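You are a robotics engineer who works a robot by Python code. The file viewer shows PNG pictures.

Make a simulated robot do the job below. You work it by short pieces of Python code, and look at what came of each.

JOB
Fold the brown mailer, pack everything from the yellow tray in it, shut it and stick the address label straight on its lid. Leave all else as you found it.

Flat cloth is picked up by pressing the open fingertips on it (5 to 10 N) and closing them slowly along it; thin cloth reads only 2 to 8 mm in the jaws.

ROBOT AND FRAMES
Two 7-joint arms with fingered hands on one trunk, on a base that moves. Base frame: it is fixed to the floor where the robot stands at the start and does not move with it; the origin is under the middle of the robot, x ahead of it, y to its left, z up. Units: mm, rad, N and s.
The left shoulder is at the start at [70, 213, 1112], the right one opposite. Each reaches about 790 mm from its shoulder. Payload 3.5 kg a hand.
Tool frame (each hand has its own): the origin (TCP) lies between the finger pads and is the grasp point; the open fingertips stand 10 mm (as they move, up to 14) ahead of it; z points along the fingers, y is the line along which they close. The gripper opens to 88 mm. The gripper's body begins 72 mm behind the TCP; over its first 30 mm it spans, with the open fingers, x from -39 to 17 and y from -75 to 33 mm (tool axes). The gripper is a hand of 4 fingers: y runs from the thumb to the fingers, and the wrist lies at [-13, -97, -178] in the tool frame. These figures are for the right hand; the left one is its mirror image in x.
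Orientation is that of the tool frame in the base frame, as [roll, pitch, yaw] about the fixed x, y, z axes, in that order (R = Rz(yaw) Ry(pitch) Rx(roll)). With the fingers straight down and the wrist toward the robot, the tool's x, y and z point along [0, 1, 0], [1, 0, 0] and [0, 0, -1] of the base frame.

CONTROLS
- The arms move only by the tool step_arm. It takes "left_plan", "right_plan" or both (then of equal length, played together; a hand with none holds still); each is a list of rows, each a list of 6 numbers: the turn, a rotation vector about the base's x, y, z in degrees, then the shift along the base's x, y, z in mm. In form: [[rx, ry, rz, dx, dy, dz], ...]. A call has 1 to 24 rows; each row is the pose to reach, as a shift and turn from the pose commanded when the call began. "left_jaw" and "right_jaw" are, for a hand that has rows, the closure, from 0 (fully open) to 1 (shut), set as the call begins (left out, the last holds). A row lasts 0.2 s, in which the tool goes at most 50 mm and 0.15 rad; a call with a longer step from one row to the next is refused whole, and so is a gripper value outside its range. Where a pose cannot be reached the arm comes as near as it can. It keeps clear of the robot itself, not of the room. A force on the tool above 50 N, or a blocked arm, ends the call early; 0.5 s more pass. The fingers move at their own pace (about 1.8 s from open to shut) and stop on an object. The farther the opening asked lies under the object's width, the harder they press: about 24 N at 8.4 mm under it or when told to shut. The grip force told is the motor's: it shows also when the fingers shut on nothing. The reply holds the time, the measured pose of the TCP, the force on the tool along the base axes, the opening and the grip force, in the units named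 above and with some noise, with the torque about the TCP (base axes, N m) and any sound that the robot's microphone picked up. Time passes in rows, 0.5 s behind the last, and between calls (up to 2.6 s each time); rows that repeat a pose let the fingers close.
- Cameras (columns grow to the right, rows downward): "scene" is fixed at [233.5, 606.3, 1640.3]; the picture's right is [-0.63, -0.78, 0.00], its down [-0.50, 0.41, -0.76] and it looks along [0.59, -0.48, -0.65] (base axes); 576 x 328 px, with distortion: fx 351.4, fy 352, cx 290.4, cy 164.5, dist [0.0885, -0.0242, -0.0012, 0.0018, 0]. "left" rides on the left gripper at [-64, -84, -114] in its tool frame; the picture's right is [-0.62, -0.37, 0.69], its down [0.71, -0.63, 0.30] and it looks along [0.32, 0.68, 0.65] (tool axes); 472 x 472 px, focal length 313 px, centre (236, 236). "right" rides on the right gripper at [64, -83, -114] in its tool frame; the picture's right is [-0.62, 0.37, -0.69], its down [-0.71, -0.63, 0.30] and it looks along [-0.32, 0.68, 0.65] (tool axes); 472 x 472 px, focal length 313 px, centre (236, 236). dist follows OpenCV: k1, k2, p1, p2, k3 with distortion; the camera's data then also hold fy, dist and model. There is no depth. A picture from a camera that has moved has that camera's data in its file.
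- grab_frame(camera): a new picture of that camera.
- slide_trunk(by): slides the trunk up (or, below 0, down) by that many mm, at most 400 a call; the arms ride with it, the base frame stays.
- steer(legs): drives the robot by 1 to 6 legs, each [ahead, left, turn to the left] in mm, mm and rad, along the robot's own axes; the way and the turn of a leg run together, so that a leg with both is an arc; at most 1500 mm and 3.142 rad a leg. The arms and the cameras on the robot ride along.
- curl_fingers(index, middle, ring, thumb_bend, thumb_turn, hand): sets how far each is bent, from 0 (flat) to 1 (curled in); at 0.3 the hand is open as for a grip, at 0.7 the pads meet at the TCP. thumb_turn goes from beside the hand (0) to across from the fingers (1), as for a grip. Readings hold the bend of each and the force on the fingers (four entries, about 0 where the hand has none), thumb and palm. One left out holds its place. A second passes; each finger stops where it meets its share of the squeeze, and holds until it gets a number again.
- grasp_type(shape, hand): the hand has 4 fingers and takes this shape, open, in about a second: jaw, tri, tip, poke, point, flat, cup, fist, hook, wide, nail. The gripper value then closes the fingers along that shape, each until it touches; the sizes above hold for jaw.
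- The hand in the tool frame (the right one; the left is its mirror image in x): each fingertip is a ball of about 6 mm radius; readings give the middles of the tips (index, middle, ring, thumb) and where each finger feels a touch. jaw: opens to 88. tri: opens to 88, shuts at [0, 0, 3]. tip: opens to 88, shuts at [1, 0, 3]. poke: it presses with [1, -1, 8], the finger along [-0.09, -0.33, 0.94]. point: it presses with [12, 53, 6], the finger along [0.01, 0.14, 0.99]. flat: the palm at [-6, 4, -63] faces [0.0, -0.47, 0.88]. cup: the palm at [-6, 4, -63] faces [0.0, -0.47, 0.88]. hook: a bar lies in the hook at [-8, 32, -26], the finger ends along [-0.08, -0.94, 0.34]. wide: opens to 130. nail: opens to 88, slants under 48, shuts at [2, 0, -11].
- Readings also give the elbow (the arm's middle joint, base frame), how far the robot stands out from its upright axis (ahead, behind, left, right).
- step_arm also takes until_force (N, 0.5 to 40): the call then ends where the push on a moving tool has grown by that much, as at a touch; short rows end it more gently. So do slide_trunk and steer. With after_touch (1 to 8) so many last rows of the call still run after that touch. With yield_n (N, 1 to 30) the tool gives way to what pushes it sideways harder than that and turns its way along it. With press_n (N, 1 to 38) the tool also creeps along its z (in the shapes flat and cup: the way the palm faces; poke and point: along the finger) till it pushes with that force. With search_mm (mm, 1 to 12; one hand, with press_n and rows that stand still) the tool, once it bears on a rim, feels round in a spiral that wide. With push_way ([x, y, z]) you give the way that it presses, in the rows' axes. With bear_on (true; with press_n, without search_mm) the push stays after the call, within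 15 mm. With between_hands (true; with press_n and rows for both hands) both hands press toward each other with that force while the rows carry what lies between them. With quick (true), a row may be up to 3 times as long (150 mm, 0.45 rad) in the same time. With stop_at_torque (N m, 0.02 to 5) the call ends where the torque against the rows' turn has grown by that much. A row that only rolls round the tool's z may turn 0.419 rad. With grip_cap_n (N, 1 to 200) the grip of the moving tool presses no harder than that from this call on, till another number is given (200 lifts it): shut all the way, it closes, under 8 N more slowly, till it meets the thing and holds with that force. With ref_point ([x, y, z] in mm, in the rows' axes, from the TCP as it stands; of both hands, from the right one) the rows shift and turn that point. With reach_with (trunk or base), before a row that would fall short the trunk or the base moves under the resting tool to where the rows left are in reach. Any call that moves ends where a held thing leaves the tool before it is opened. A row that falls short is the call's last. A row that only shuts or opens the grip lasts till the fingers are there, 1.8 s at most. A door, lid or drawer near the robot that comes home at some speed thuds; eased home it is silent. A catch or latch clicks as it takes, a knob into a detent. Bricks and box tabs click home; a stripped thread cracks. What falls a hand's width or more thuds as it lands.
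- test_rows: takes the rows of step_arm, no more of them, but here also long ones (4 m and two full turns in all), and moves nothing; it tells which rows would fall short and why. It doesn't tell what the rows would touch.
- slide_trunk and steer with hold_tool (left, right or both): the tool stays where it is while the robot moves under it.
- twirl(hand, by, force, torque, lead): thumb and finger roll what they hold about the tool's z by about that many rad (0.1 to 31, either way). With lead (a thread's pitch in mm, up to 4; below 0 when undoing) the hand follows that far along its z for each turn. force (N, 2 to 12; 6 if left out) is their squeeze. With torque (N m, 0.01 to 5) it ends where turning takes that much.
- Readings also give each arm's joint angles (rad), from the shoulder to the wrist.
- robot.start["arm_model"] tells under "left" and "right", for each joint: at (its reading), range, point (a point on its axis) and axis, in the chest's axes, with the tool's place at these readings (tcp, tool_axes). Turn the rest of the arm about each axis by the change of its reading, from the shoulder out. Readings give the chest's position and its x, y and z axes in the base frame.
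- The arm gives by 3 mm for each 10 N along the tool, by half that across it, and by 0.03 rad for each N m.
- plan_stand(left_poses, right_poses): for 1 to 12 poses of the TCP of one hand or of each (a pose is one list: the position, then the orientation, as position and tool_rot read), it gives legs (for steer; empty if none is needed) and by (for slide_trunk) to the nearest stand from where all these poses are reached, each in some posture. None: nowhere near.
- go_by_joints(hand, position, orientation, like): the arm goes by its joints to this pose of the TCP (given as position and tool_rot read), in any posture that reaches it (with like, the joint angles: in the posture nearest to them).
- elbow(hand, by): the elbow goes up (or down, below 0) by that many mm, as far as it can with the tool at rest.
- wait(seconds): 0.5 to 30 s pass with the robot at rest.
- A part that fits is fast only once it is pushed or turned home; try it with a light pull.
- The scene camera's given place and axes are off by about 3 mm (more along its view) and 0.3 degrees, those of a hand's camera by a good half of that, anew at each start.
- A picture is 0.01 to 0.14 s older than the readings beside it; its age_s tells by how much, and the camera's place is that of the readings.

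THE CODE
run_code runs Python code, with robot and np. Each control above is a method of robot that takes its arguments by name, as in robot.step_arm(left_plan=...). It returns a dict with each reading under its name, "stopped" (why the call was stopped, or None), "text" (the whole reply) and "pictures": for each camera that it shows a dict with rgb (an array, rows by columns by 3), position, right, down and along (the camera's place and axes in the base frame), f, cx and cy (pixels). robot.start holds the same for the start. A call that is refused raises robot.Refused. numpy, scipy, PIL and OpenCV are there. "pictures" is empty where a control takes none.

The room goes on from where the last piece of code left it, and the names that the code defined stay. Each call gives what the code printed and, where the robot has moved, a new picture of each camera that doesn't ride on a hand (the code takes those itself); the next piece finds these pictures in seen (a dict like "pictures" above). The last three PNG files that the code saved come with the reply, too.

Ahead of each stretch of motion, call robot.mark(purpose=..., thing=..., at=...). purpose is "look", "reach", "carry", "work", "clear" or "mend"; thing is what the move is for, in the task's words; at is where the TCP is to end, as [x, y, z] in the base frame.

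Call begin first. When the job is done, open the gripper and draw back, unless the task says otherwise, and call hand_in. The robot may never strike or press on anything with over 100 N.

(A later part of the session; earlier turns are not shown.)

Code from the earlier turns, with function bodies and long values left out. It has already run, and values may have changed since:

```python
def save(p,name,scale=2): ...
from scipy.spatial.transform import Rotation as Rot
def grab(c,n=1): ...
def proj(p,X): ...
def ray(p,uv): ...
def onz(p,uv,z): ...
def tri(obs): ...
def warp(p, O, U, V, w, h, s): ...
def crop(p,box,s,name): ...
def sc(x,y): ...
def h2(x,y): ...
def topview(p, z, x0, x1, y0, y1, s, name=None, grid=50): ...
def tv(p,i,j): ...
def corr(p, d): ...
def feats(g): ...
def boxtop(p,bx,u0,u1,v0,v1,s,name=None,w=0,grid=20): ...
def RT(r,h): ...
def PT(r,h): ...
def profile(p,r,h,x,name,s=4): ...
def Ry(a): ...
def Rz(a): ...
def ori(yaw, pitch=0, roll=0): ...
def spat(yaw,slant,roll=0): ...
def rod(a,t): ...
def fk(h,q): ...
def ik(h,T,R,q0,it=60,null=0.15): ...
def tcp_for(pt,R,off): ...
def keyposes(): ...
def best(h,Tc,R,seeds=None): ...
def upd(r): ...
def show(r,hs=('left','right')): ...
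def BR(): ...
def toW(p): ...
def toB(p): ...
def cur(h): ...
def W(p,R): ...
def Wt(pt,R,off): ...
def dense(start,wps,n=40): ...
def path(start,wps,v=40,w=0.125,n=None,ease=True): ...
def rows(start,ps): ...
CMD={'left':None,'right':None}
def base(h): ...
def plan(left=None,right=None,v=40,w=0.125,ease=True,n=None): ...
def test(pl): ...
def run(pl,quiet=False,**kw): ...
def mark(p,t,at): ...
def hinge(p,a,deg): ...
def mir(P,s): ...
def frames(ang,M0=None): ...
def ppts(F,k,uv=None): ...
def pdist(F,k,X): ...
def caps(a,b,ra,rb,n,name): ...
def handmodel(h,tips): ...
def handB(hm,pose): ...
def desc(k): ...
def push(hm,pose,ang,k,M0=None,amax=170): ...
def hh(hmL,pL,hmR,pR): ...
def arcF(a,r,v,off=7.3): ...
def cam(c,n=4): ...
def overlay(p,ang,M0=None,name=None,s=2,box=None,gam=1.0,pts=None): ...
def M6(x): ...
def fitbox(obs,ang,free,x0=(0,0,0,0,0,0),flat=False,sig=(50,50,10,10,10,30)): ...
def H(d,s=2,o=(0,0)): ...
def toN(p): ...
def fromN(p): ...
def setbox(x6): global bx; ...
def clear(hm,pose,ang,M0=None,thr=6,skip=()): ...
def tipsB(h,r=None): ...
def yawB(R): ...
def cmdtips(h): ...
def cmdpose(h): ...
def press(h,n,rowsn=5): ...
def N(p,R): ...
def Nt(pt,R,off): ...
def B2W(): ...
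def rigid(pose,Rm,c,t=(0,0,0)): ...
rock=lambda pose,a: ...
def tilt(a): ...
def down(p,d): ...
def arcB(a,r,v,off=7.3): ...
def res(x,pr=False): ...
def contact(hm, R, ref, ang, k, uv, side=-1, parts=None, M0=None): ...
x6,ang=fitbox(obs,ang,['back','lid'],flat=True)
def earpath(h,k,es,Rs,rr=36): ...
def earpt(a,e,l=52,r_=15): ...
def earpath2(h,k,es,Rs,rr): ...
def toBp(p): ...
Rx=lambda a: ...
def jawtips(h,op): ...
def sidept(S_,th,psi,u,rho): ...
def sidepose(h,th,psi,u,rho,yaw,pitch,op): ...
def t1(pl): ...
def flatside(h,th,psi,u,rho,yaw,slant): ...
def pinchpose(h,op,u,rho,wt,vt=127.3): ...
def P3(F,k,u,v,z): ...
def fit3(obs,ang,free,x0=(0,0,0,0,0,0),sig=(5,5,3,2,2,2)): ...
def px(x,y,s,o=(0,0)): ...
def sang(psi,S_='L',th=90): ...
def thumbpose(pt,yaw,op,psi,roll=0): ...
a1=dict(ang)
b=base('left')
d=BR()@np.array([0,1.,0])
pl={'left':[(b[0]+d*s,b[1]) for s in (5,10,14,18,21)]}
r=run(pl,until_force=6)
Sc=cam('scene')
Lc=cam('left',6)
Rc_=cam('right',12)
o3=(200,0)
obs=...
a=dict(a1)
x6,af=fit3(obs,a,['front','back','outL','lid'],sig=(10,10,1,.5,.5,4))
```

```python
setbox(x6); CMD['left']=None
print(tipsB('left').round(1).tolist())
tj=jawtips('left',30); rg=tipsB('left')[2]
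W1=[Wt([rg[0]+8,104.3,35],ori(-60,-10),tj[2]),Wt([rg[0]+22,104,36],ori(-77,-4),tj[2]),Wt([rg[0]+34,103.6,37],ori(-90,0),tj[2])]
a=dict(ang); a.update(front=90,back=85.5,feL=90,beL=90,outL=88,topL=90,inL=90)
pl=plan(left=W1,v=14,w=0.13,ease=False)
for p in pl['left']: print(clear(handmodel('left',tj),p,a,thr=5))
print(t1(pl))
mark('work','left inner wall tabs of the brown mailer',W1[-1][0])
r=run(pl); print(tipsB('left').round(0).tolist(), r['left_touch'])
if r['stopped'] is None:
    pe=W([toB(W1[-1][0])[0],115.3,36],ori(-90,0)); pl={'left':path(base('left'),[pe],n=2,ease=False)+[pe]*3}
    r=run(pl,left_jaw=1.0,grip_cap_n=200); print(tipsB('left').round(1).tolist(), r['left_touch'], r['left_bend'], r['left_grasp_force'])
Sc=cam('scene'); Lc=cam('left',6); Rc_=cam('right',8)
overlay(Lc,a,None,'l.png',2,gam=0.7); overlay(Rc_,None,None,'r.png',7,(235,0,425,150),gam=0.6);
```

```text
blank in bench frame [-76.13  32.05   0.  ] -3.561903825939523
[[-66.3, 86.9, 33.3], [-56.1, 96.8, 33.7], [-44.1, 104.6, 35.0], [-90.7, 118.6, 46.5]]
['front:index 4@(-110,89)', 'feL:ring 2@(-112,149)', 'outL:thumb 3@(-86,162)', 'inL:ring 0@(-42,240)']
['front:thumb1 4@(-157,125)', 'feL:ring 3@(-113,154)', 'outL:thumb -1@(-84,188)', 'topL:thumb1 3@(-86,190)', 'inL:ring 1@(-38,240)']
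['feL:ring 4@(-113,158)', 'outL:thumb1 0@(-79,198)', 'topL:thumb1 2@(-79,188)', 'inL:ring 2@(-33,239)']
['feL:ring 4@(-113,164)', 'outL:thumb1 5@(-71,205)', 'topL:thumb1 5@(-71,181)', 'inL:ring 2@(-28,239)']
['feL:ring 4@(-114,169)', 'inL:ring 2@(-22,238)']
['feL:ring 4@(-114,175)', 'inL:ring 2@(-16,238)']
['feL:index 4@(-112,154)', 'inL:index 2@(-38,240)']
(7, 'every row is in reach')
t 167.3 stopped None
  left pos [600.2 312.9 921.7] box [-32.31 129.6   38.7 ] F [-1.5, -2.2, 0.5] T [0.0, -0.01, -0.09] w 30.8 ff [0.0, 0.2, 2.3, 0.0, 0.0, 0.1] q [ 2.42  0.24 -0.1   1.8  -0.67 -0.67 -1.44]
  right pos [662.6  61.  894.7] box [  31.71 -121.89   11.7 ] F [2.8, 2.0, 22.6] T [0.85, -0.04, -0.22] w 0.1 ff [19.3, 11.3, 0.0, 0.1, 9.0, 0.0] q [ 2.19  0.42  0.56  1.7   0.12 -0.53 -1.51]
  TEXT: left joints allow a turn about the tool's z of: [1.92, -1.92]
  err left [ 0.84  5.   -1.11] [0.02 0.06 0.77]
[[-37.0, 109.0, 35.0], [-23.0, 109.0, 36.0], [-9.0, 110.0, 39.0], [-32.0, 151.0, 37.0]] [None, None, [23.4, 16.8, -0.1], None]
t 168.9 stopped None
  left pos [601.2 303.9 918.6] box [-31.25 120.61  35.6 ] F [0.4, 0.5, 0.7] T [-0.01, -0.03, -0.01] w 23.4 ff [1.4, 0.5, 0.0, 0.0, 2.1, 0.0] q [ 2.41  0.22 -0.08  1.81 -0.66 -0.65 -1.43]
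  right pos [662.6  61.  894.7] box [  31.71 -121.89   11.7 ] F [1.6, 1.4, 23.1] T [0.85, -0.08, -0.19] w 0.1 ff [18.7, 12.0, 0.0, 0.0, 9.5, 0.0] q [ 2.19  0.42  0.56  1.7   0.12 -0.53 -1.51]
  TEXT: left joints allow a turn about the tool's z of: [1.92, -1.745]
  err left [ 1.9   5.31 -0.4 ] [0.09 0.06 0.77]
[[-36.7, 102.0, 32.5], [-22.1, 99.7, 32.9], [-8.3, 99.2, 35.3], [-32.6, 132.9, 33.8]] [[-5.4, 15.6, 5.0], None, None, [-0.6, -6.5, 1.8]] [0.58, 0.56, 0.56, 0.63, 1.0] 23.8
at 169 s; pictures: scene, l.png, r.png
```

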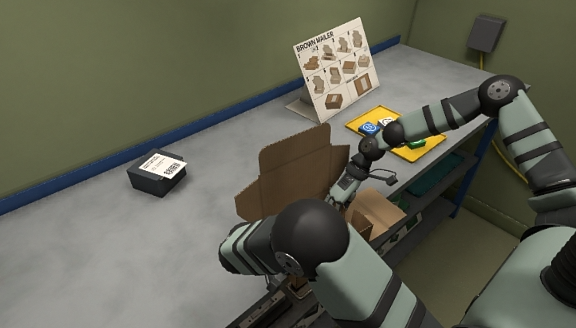

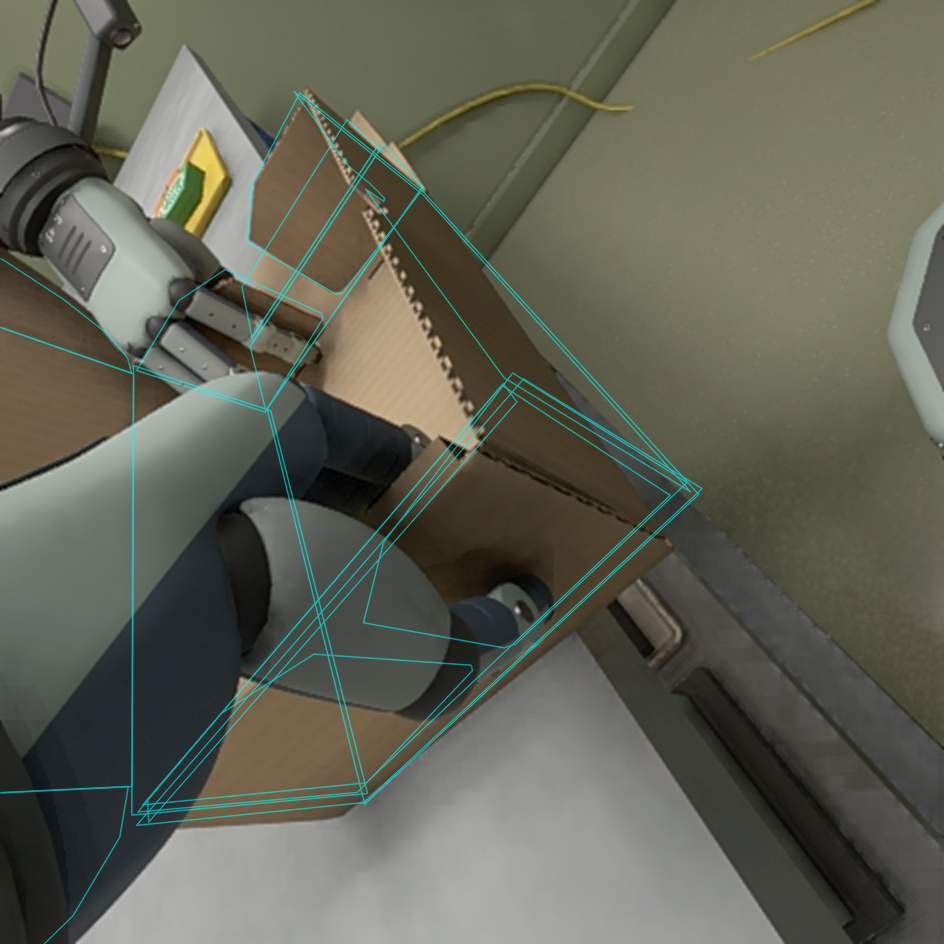

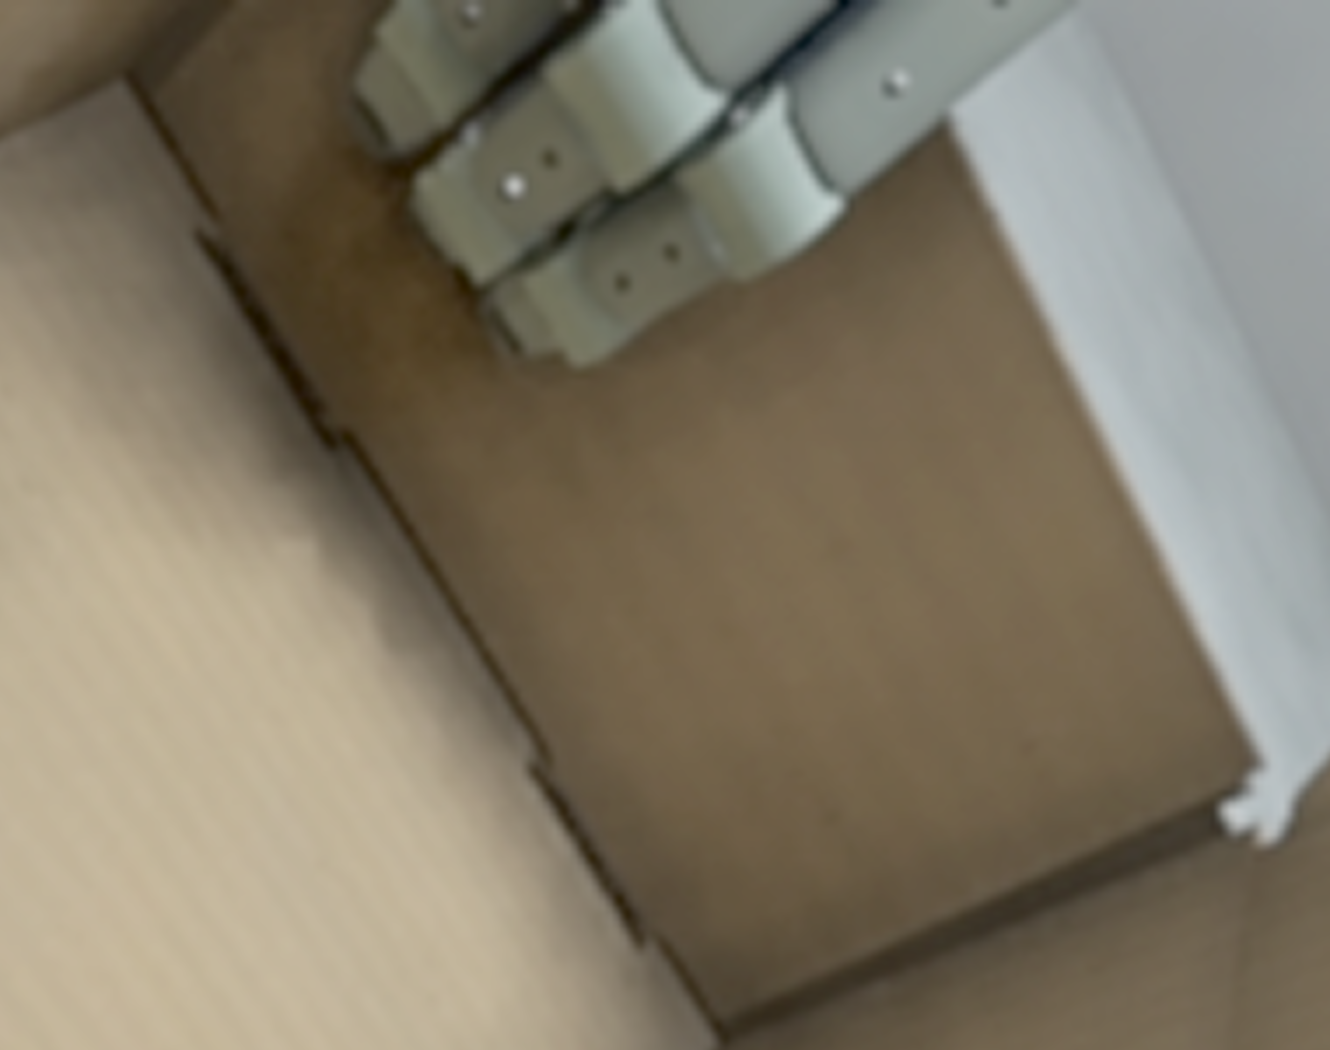

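```python
r=upd(robot.wait(seconds=1.0)); show(r); print(tipsB('left').round(1).tolist(), r['left_touch'], r['left_bend'], r['left_grasp_force'])
Sc=cam('scene'); Lc=cam('left',6); Rc_=cam('right',8)
overlay(Lc,None,None,'l.png',2,gam=0.7); overlay(Rc_,None,None,'r.png',2,gam=0.7); overlay(Sc,a,None,'s.png',5,(180,100,420,328));
```

```text
t 170.3 stopped None
  left pos [598.7 306.8 917.8] box [-33.77 123.49  34.8 ] F [-2.8, 6.2, -0.6] T [0.01, -0.02, -0.1] w 13.6 ff [8.3, 2.5, 1.7, 0.0, 18.7, 0.0] q [ 2.41  0.22 -0.09  1.81 -0.66 -0.65 -1.43]
  right pos [662.5  61.1 894.7] box [  31.61 -121.79   11.7 ] F [2.1, -0.8, 22.6] T [0.88, -0.1, -0.16] w 0.1 ff [19.5, 12.6, 0.0, 0.0, 11.3, 0.0] q [ 2.19  0.42  0.56  1.7   0.12 -0.53 -1.51]
[[-37.9, 112.5, 32.5], [-25.0, 111.0, 32.6], [-10.0, 109.8, 34.1], [-34.5, 127.1, 35.0]] [[-3.9, 8.2, 2.3], [10.1, 8.7, 1.8], [22.7, 9.6, -0.3], [-0.8, -0.9, -0.1]] [0.67, 0.65, 0.63, 0.68, 1.0] 24.0
at 170 s; pictures: scene, l.png, r.png, s.png
```

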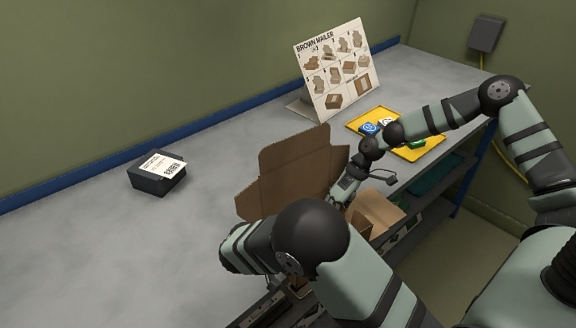

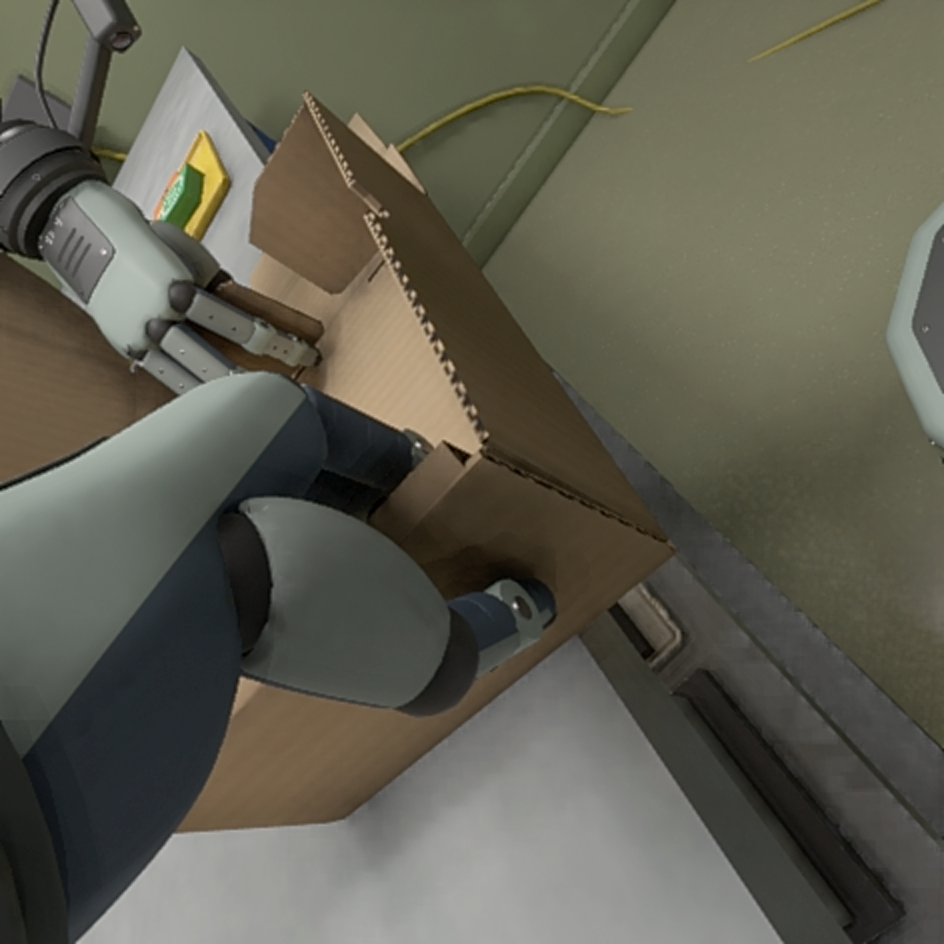

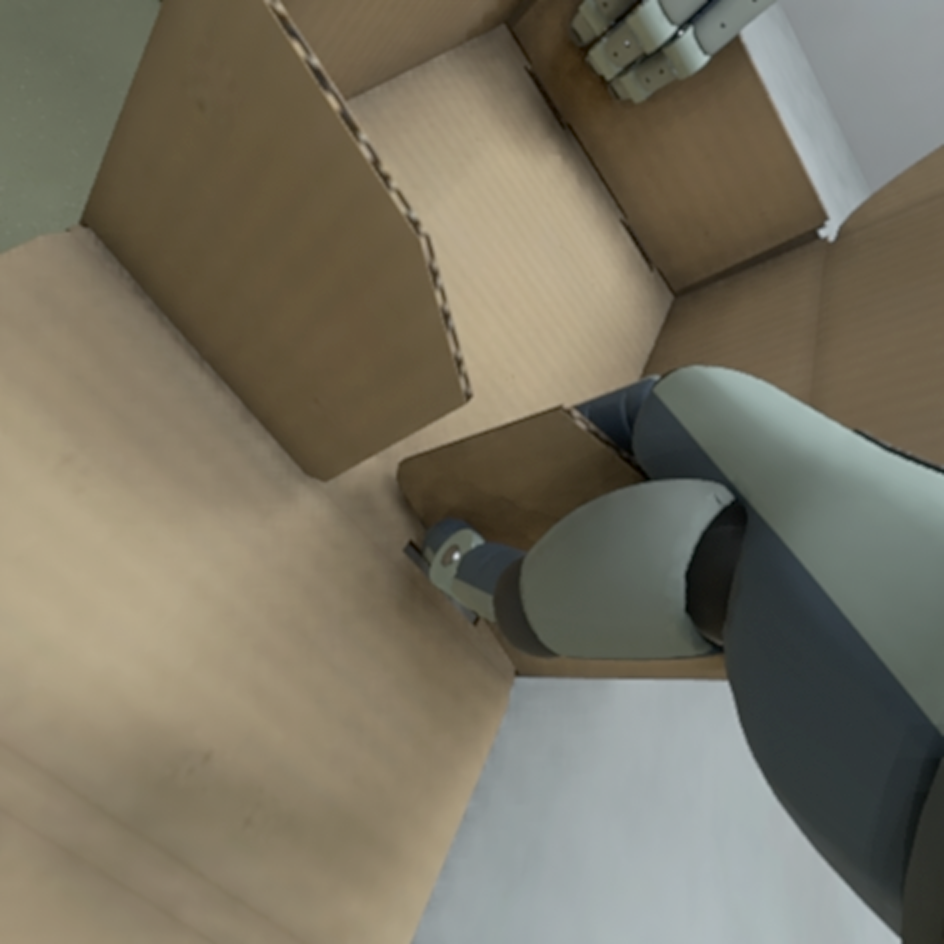

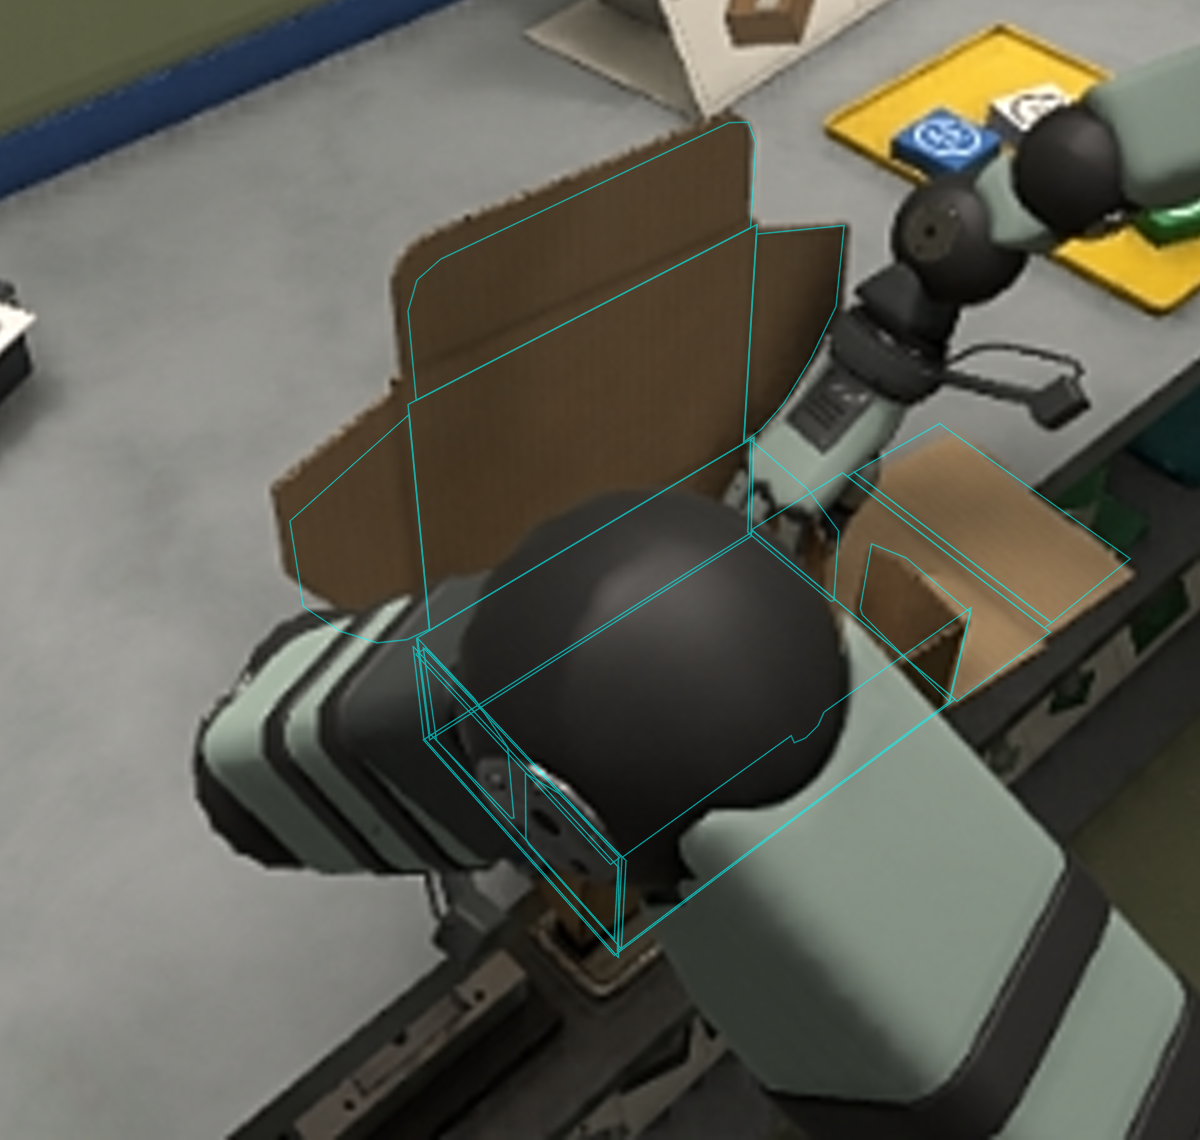

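```python
def grab(c,n=1):
    acc=None
    for i in range(n):
        g=robot.grab_frame(camera=c); p=g['pictures'][c]
        ex=[l for l in g['text'].split('\n') if any(w in l.lower() for w in ('sound','click','heard','thud'))]
        if ex: print('GRAB:',ex)
        acc=p['rgb'].astype(float) if acc is None else acc+p['rgb']
    p=dict(p); p['rgb']=(acc/n).round().astype(np.uint8); p['flt']=acc/n
    return p
SO=(180,100)
obs=[(Rc_,('inL',71.1,272.2,-2.6),px(674,293,2)),(Rc_,('inL',-71.1,272.2,-2.6),px(508,24,2)),(Rc_,('inL',74.1,199.6,-2.6),px(828,220,2)),(Rc_,('base',78,-117,0),px(514,677,2)),(Rc_,('base',-78,-116,0),px(82,225,2)),(Rc_,('back',152.15,107.2,0),px(832,241,2)),
     (Lc,('front',-152.15,-115.1,-1.3),px(307,93,2)),(Lc,('front',-152.15,115.1,-2.6),px(489,438,2)),(Lc,('outL',-78,118,-2.6),px(675,549,2)),(Lc,('outL',78,118,-2.6),px(346,820,2)),(Lc,('inR',-71.1,-272.2,0),px(357,114,2)),
     (Sc,('dustL',269.5,173.3,0),px(271,490,5,SO)),(Sc,('dustR',269.5,-173.3,0),px(847,224,5,SO)),(Sc,('inR',-71.1,-272.2,0),px(1134,573,5,SO)),(Sc,('inR',71.1,-272.2,0),px(948,435,5,SO)),(Rc_,('feR',-134.4,-187.2,-2.6),px(469,400,2))]
a.update(outL=90)
x6,af=fit3(obs,a,['front','back','lid','feR'],sig=(30,30,1,.5,.5,10))
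setbox(x6); ang=dict(af)
for c,p in (('l',Lc),('r',Rc_)): overlay(p,ang,None,c+'.png',2)
print('bench edge in box u at v=-272,-118,0,118:',[round(float(np.interp(v,*toB(fromN(np.array([[-95.5,y,0] for y in (-500,500)])))[:,[1,0]].T)),1) for v in (-272,-118,0,118)])
```

```text
('inL', 71.1, 272.2, -2.6) [-0.9 -1.2]
   ('inL', -71.1, 272.2, -2.6) [0.2 2.5]
   ('inL', 74.1, 199.6, -2.6) [-1.9  0.4]
   ('base', 78, -117, 0) [1.6 1.3]
   ('base', -78, -116, 0) [-3.  -0.5]
   ('back', 152.15, 107.2, 0) [-0.2  0.1]
   ('front', -152.15, -115.1, -1.3) [-1.5 -0.4]
   ('front', -152.15, 115.1, -2.6) [-0.4 -1. ]
   ('outL', -78, 118, -2.6) [6.3 1.9]
   ('outL', 78, 118, -2.6) [-1.6  4.3]
   ('inR', -71.1, -272.2, 0) [1.7 0.4]
   ('dustL', 269.5, 173.3, 0) [-0.3  0.2]
   ('dustR', 269.5, -173.3, 0) [-0.1  0.4]
   ('inR', -71.1, -272.2, 0) [-0.4  0.8]
   ('inR', 71.1, -272.2, 0) [ 0.3 -0.2]
   ('feR', -134.4, -187.2, -2.6) [0.3 0.2]
pose [ 7.09  3.99 -0.31  0.42  0.08 -3.35] {'front': 88.5, 'back': 84.3, 'lid': 2.3, 'beR': 93, 'feR': 87.4, 'beL': 90, 'feL': 90, 'outL': 90, 'topL': 90, 'inL': 90}
blank in bench frame [-68.8  35.6   0. ] -6.916651326095307
bench edge in box u at v=-272,-118,0,118: [6.1, -12.6, -26.9, -41.2]
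at 170 s; pictures: l.png, r.png
```

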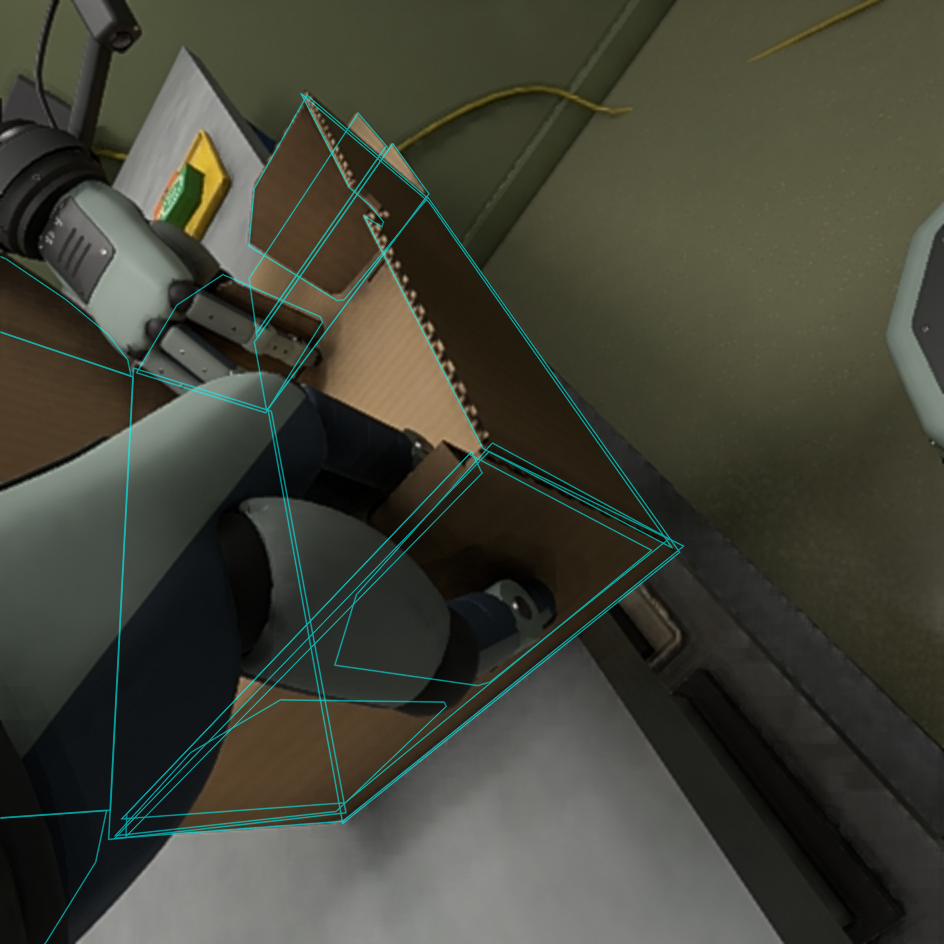

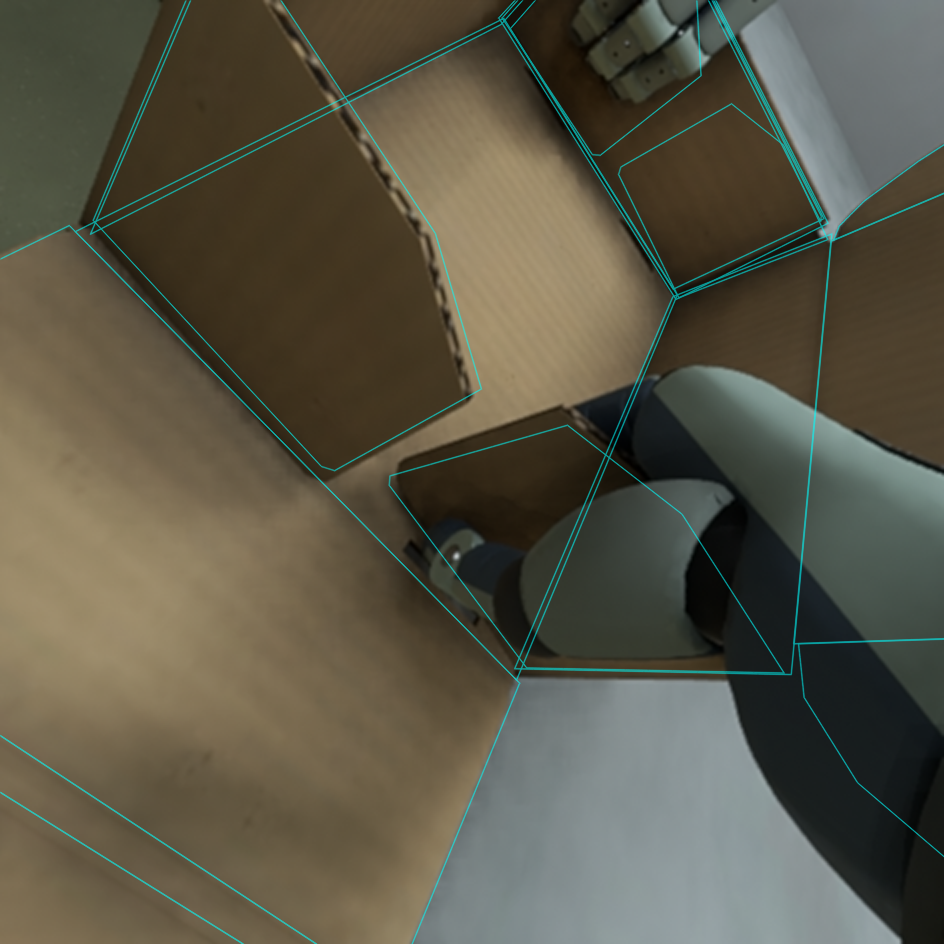

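```python
Lc=cam('left',12); Rc_=cam('right',12)
overlay(Lc,None,None,'l.png',12,(185,195,275,275),gam=0.6)
overlay(Rc_,None,None,'r.png',10,(300,85,440,165),gam=0.6);
for t2 in (90,75,60):
    F=frames(dict(ang,topL=t2,inL=180-t2))
    print(t2,[((proj(Lc,P3(F,*f)[None])[0]-(185,195)+.5)*12).round() for f in [('topL',-74.1,199.6,-2.6),('topL',-74.1,193.6,-2.6),('outL',-78.05,193.6,-2.6),('outL',-78.05,193.6,0),('inL',-74.1,199.6,-2.6)]])
```

```text
90 [array([553., 344.]), array([615., 473.]), array([745., 427.]), array([715., 370.]), array([569., 331.])]
75 [array([524., 339.]), array([620., 482.]), array([745., 427.]), array([715., 370.]), array([537., 319.])]
60 [array([503., 344.]), array([626., 490.]), array([745., 427.]), array([715., 370.]), array([511., 316.])]
at 170 s; pictures: l.png, r.png
```

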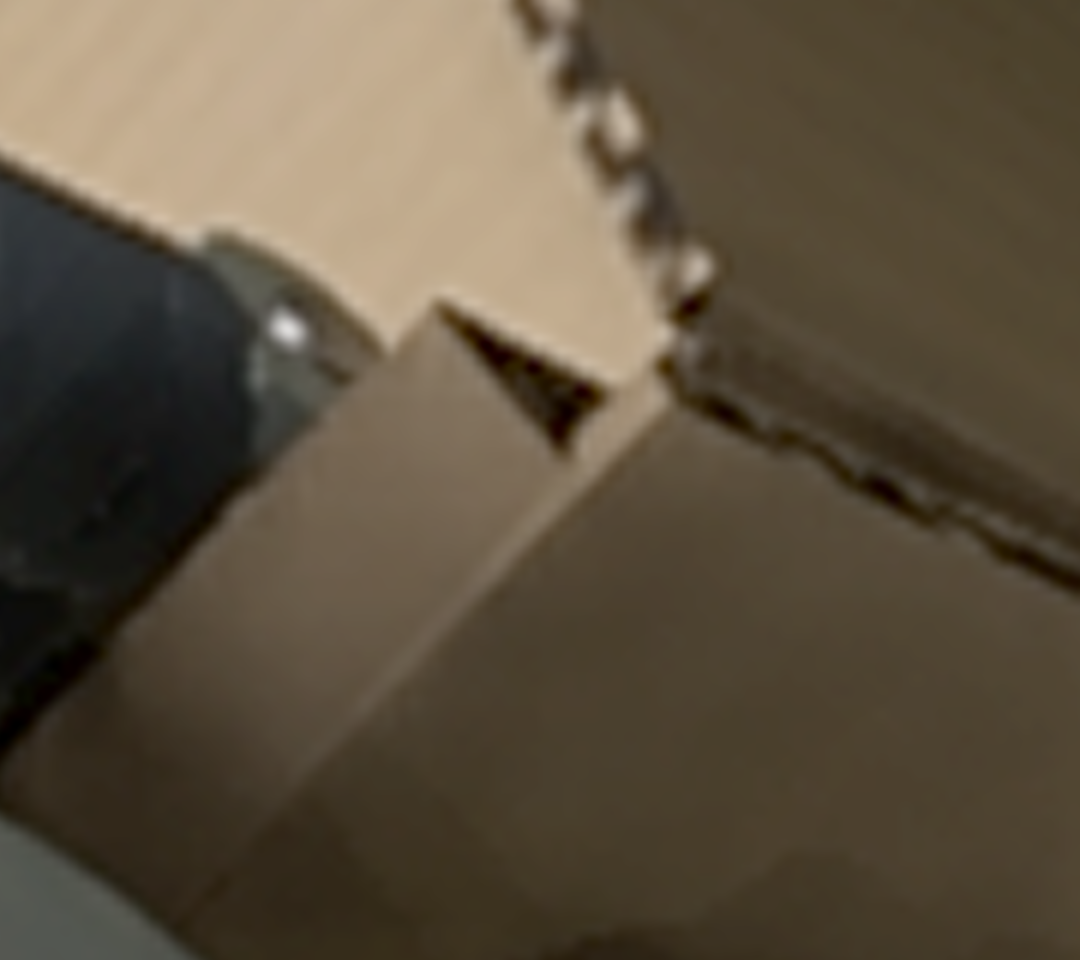

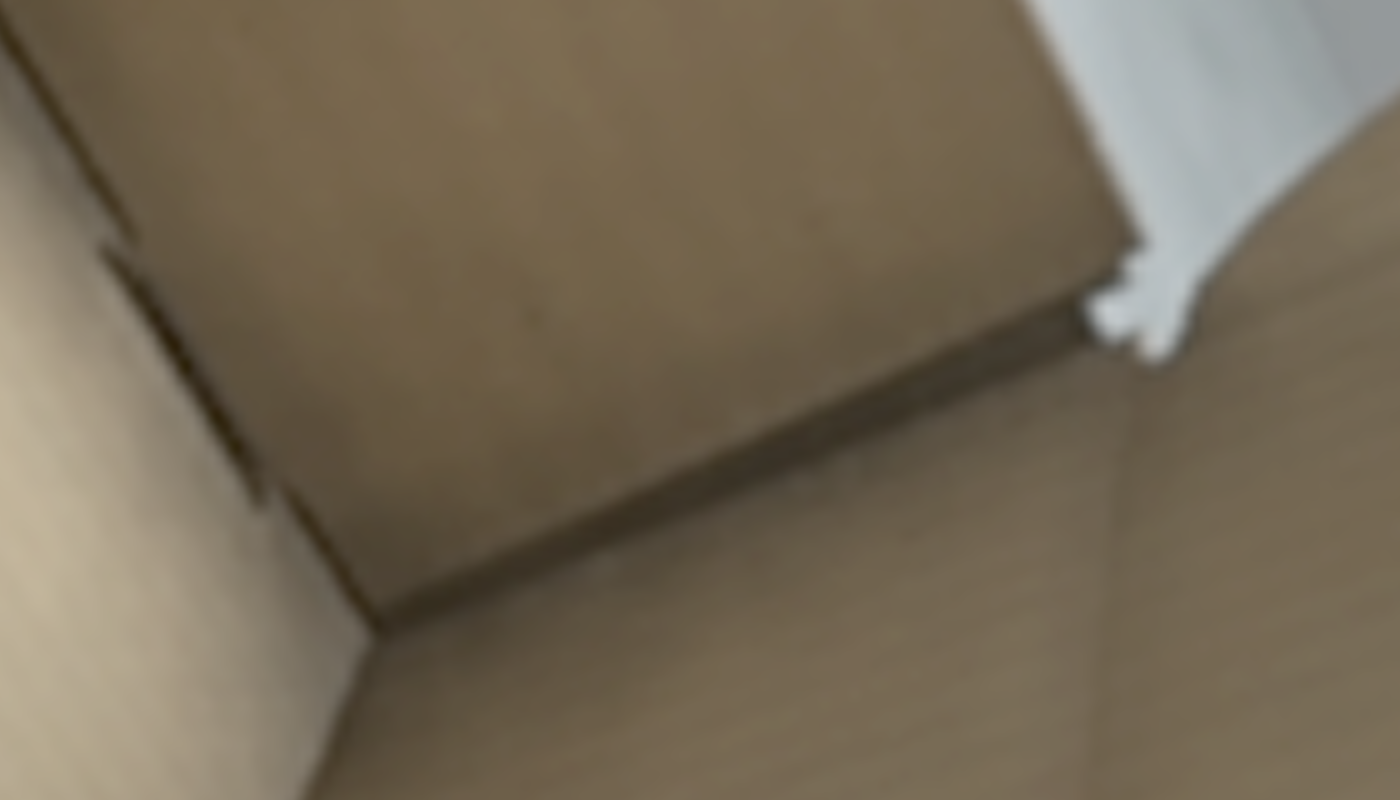

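```python
T0,R0_=cur('left'); tb=tipsB('left'); print(tb.round(1).tolist())
c=toW((tb[0]+tb[3])/2+[0,0,0]); ax=BR()@np.array([1.,0,0])
rws=[]
for k in (0.25,0.5,0.75,1,1):
    Rm=Rot.from_rotvec(ax*np.radians(16*k)).as_matrix()@Rz(-2.5*k)
    T=c+Rm@(T0-c)+BR()@np.array([0,1.5*k,-2.0*k]); rws.append((T,Rm@R0_))
print((BR().T@rws[-1][1]).round(2)); CMD['left']=None
pl={'left':rws}; print(t1(pl))
r=run(pl); print(tipsB('left').round(1).tolist(), r['left_touch'], r['left_bend'], r['left_grasp_force'])
Lc=cam('left',8); Rc_=cam('right',8)
overlay(Lc,None,None,'l.png',2,gam=0.6)
overlay(Rc_,None,None,'r.png',10,(300,85,440,165),gam=0.6);
```

```text
[[-51.3, 105.7, 32.5], [-38.3, 105.0, 32.6], [-23.2, 104.6, 34.1], [-48.7, 120.4, 35.0]]
[[ 1.    0.03 -0.  ]
 [ 0.03 -0.96  0.28]
 [ 0.   -0.28 -0.96]]
(5, 'every row is in reach')
t 171.5 stopped None
  left pos [599.1 304.8 917.5] box [-47.26 114.93  34.5 ] F [-3.5, 5.9, 1.7] T [-0.09, -0.02, -0.03] w 13.4 ff [10.5, 3.2, 0.5, 0.0, 19.2, 0.0] q [ 2.48 -0.01 -0.08  1.84 -0.53 -0.63 -1.41]
  right pos [662.4  60.8 894.7] box [  31.76 -124.44   11.7 ] F [2.2, -0.3, 23.7] T [0.91, -0.04, -0.16] w 0.1 ff [19.2, 13.0, 0.0, 0.0, 10.6, 0.1] q [ 2.19  0.42  0.56  1.7   0.12 -0.53 -1.51]
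  TEXT: left joints allow a turn about the tool's z of: [1.745, -1.222]
  err left [ 0.36 -2.93  0.72] [-0.47 -0.1  -0.25]
[[-52.0, 104.6, 29.6], [-38.0, 103.1, 30.6], [-23.9, 103.1, 31.7], [-48.3, 121.3, 35.0]] [[-5.6, 8.1, 3.2], [9.8, 8.2, 3.3], [22.6, 7.5, 0.4], [-0.6, -1.2, 0.1]] [0.68, 0.67, 0.65, 0.68, 1.0] 23.6
at 172 s; pictures: scene, l.png, r.png
```

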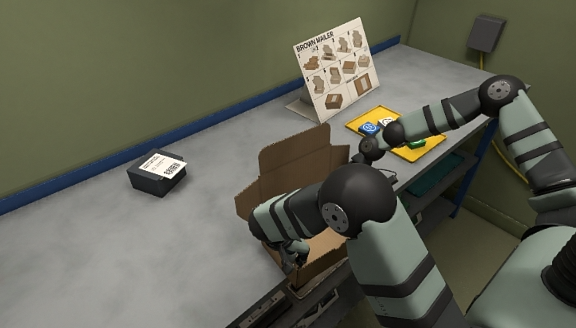

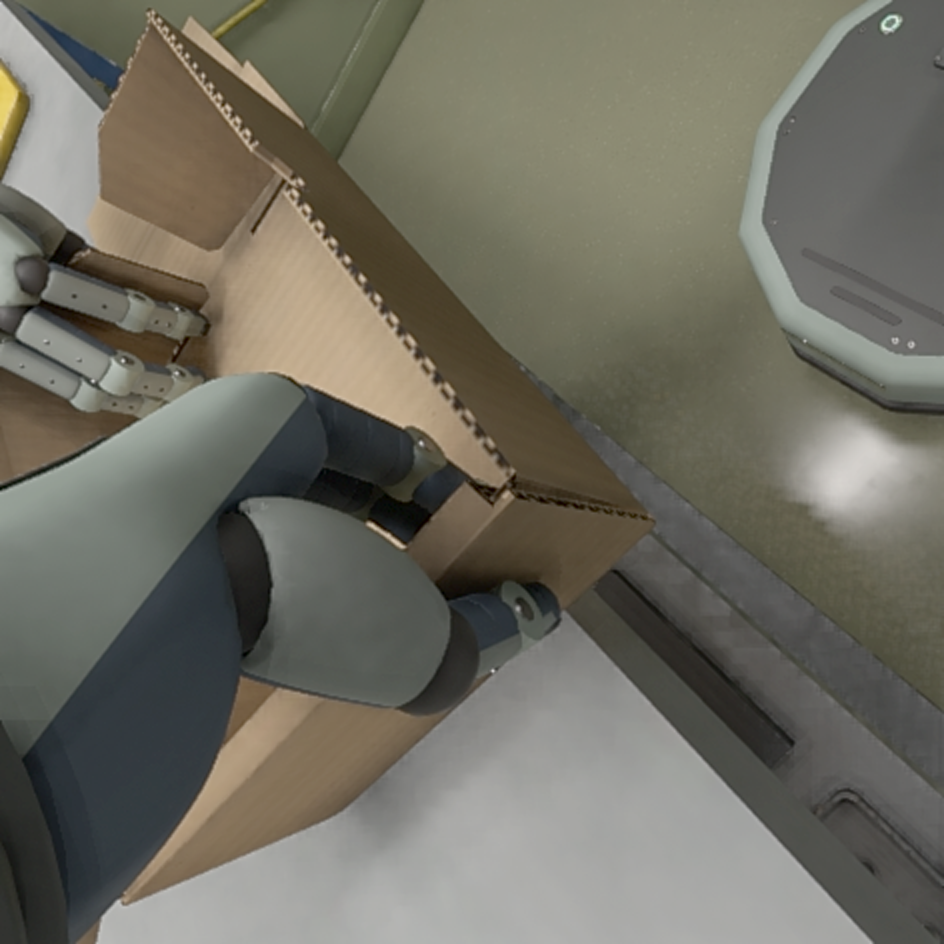

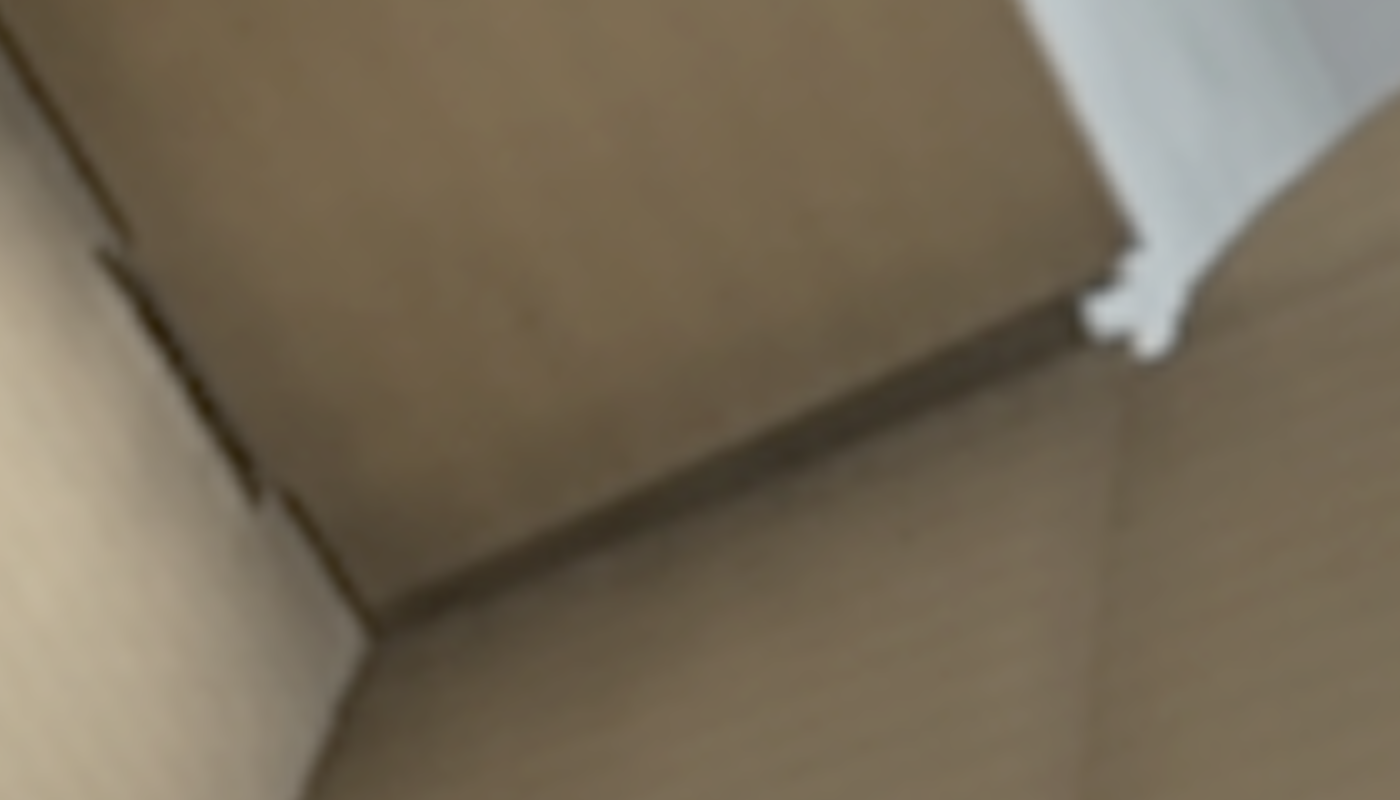

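```python
r=upd(robot.step_arm(left_plan=[[0]*6]*4,left_jaw=1-26/88)); show(r); print(tipsB('left').round(1).tolist(), r['left_touch'], r['left_bend'], r['left_grasp_force'])
Lc=cam('left',8); Rc_=cam('right',8)
overlay(Lc,None,None,'l.png',2,gam=0.6)
overlay(Rc_,None,None,'r.png',6,(240,0,440,165),gam=0.6);
```

```text
t 174.4 stopped None
  left pos [599.  304.7 917.7] box [-47.35 114.83  34.7 ] F [0.6, -2.0, -0.6] T [0.0, -0.01, 0.0] w 27.3 ff [1.2, 0.4, 0.2, 0.0, 0.0, 0.1] q [ 2.48 -0.01 -0.09  1.84 -0.54 -0.62 -1.41]
  right pos [662.5  60.6 894.6] box [  31.87 -124.63   11.6 ] F [1.5, 1.6, 22.7] T [0.85, -0.07, -0.14] w 0.1 ff [19.2, 12.1, 0.0, 0.1, 9.9, 0.0] q [ 2.19  0.42  0.56  1.7   0.12 -0.53 -1.51]
  TEXT: left joints allow a turn about the tool's z of: [1.571, -1.222]
[[-51.8, 96.5, 25.3], [-37.6, 95.7, 26.2], [-23.5, 95.3, 30.3], [-47.5, 135.0, 37.8]] [[-4.8, 15.6, 5.9], [8.7, 15.9, 6.2], None, None] [0.57, 0.57, 0.58, 0.57, 1.0] 0.1
at 174 s; pictures: scene, l.png, r.png
```

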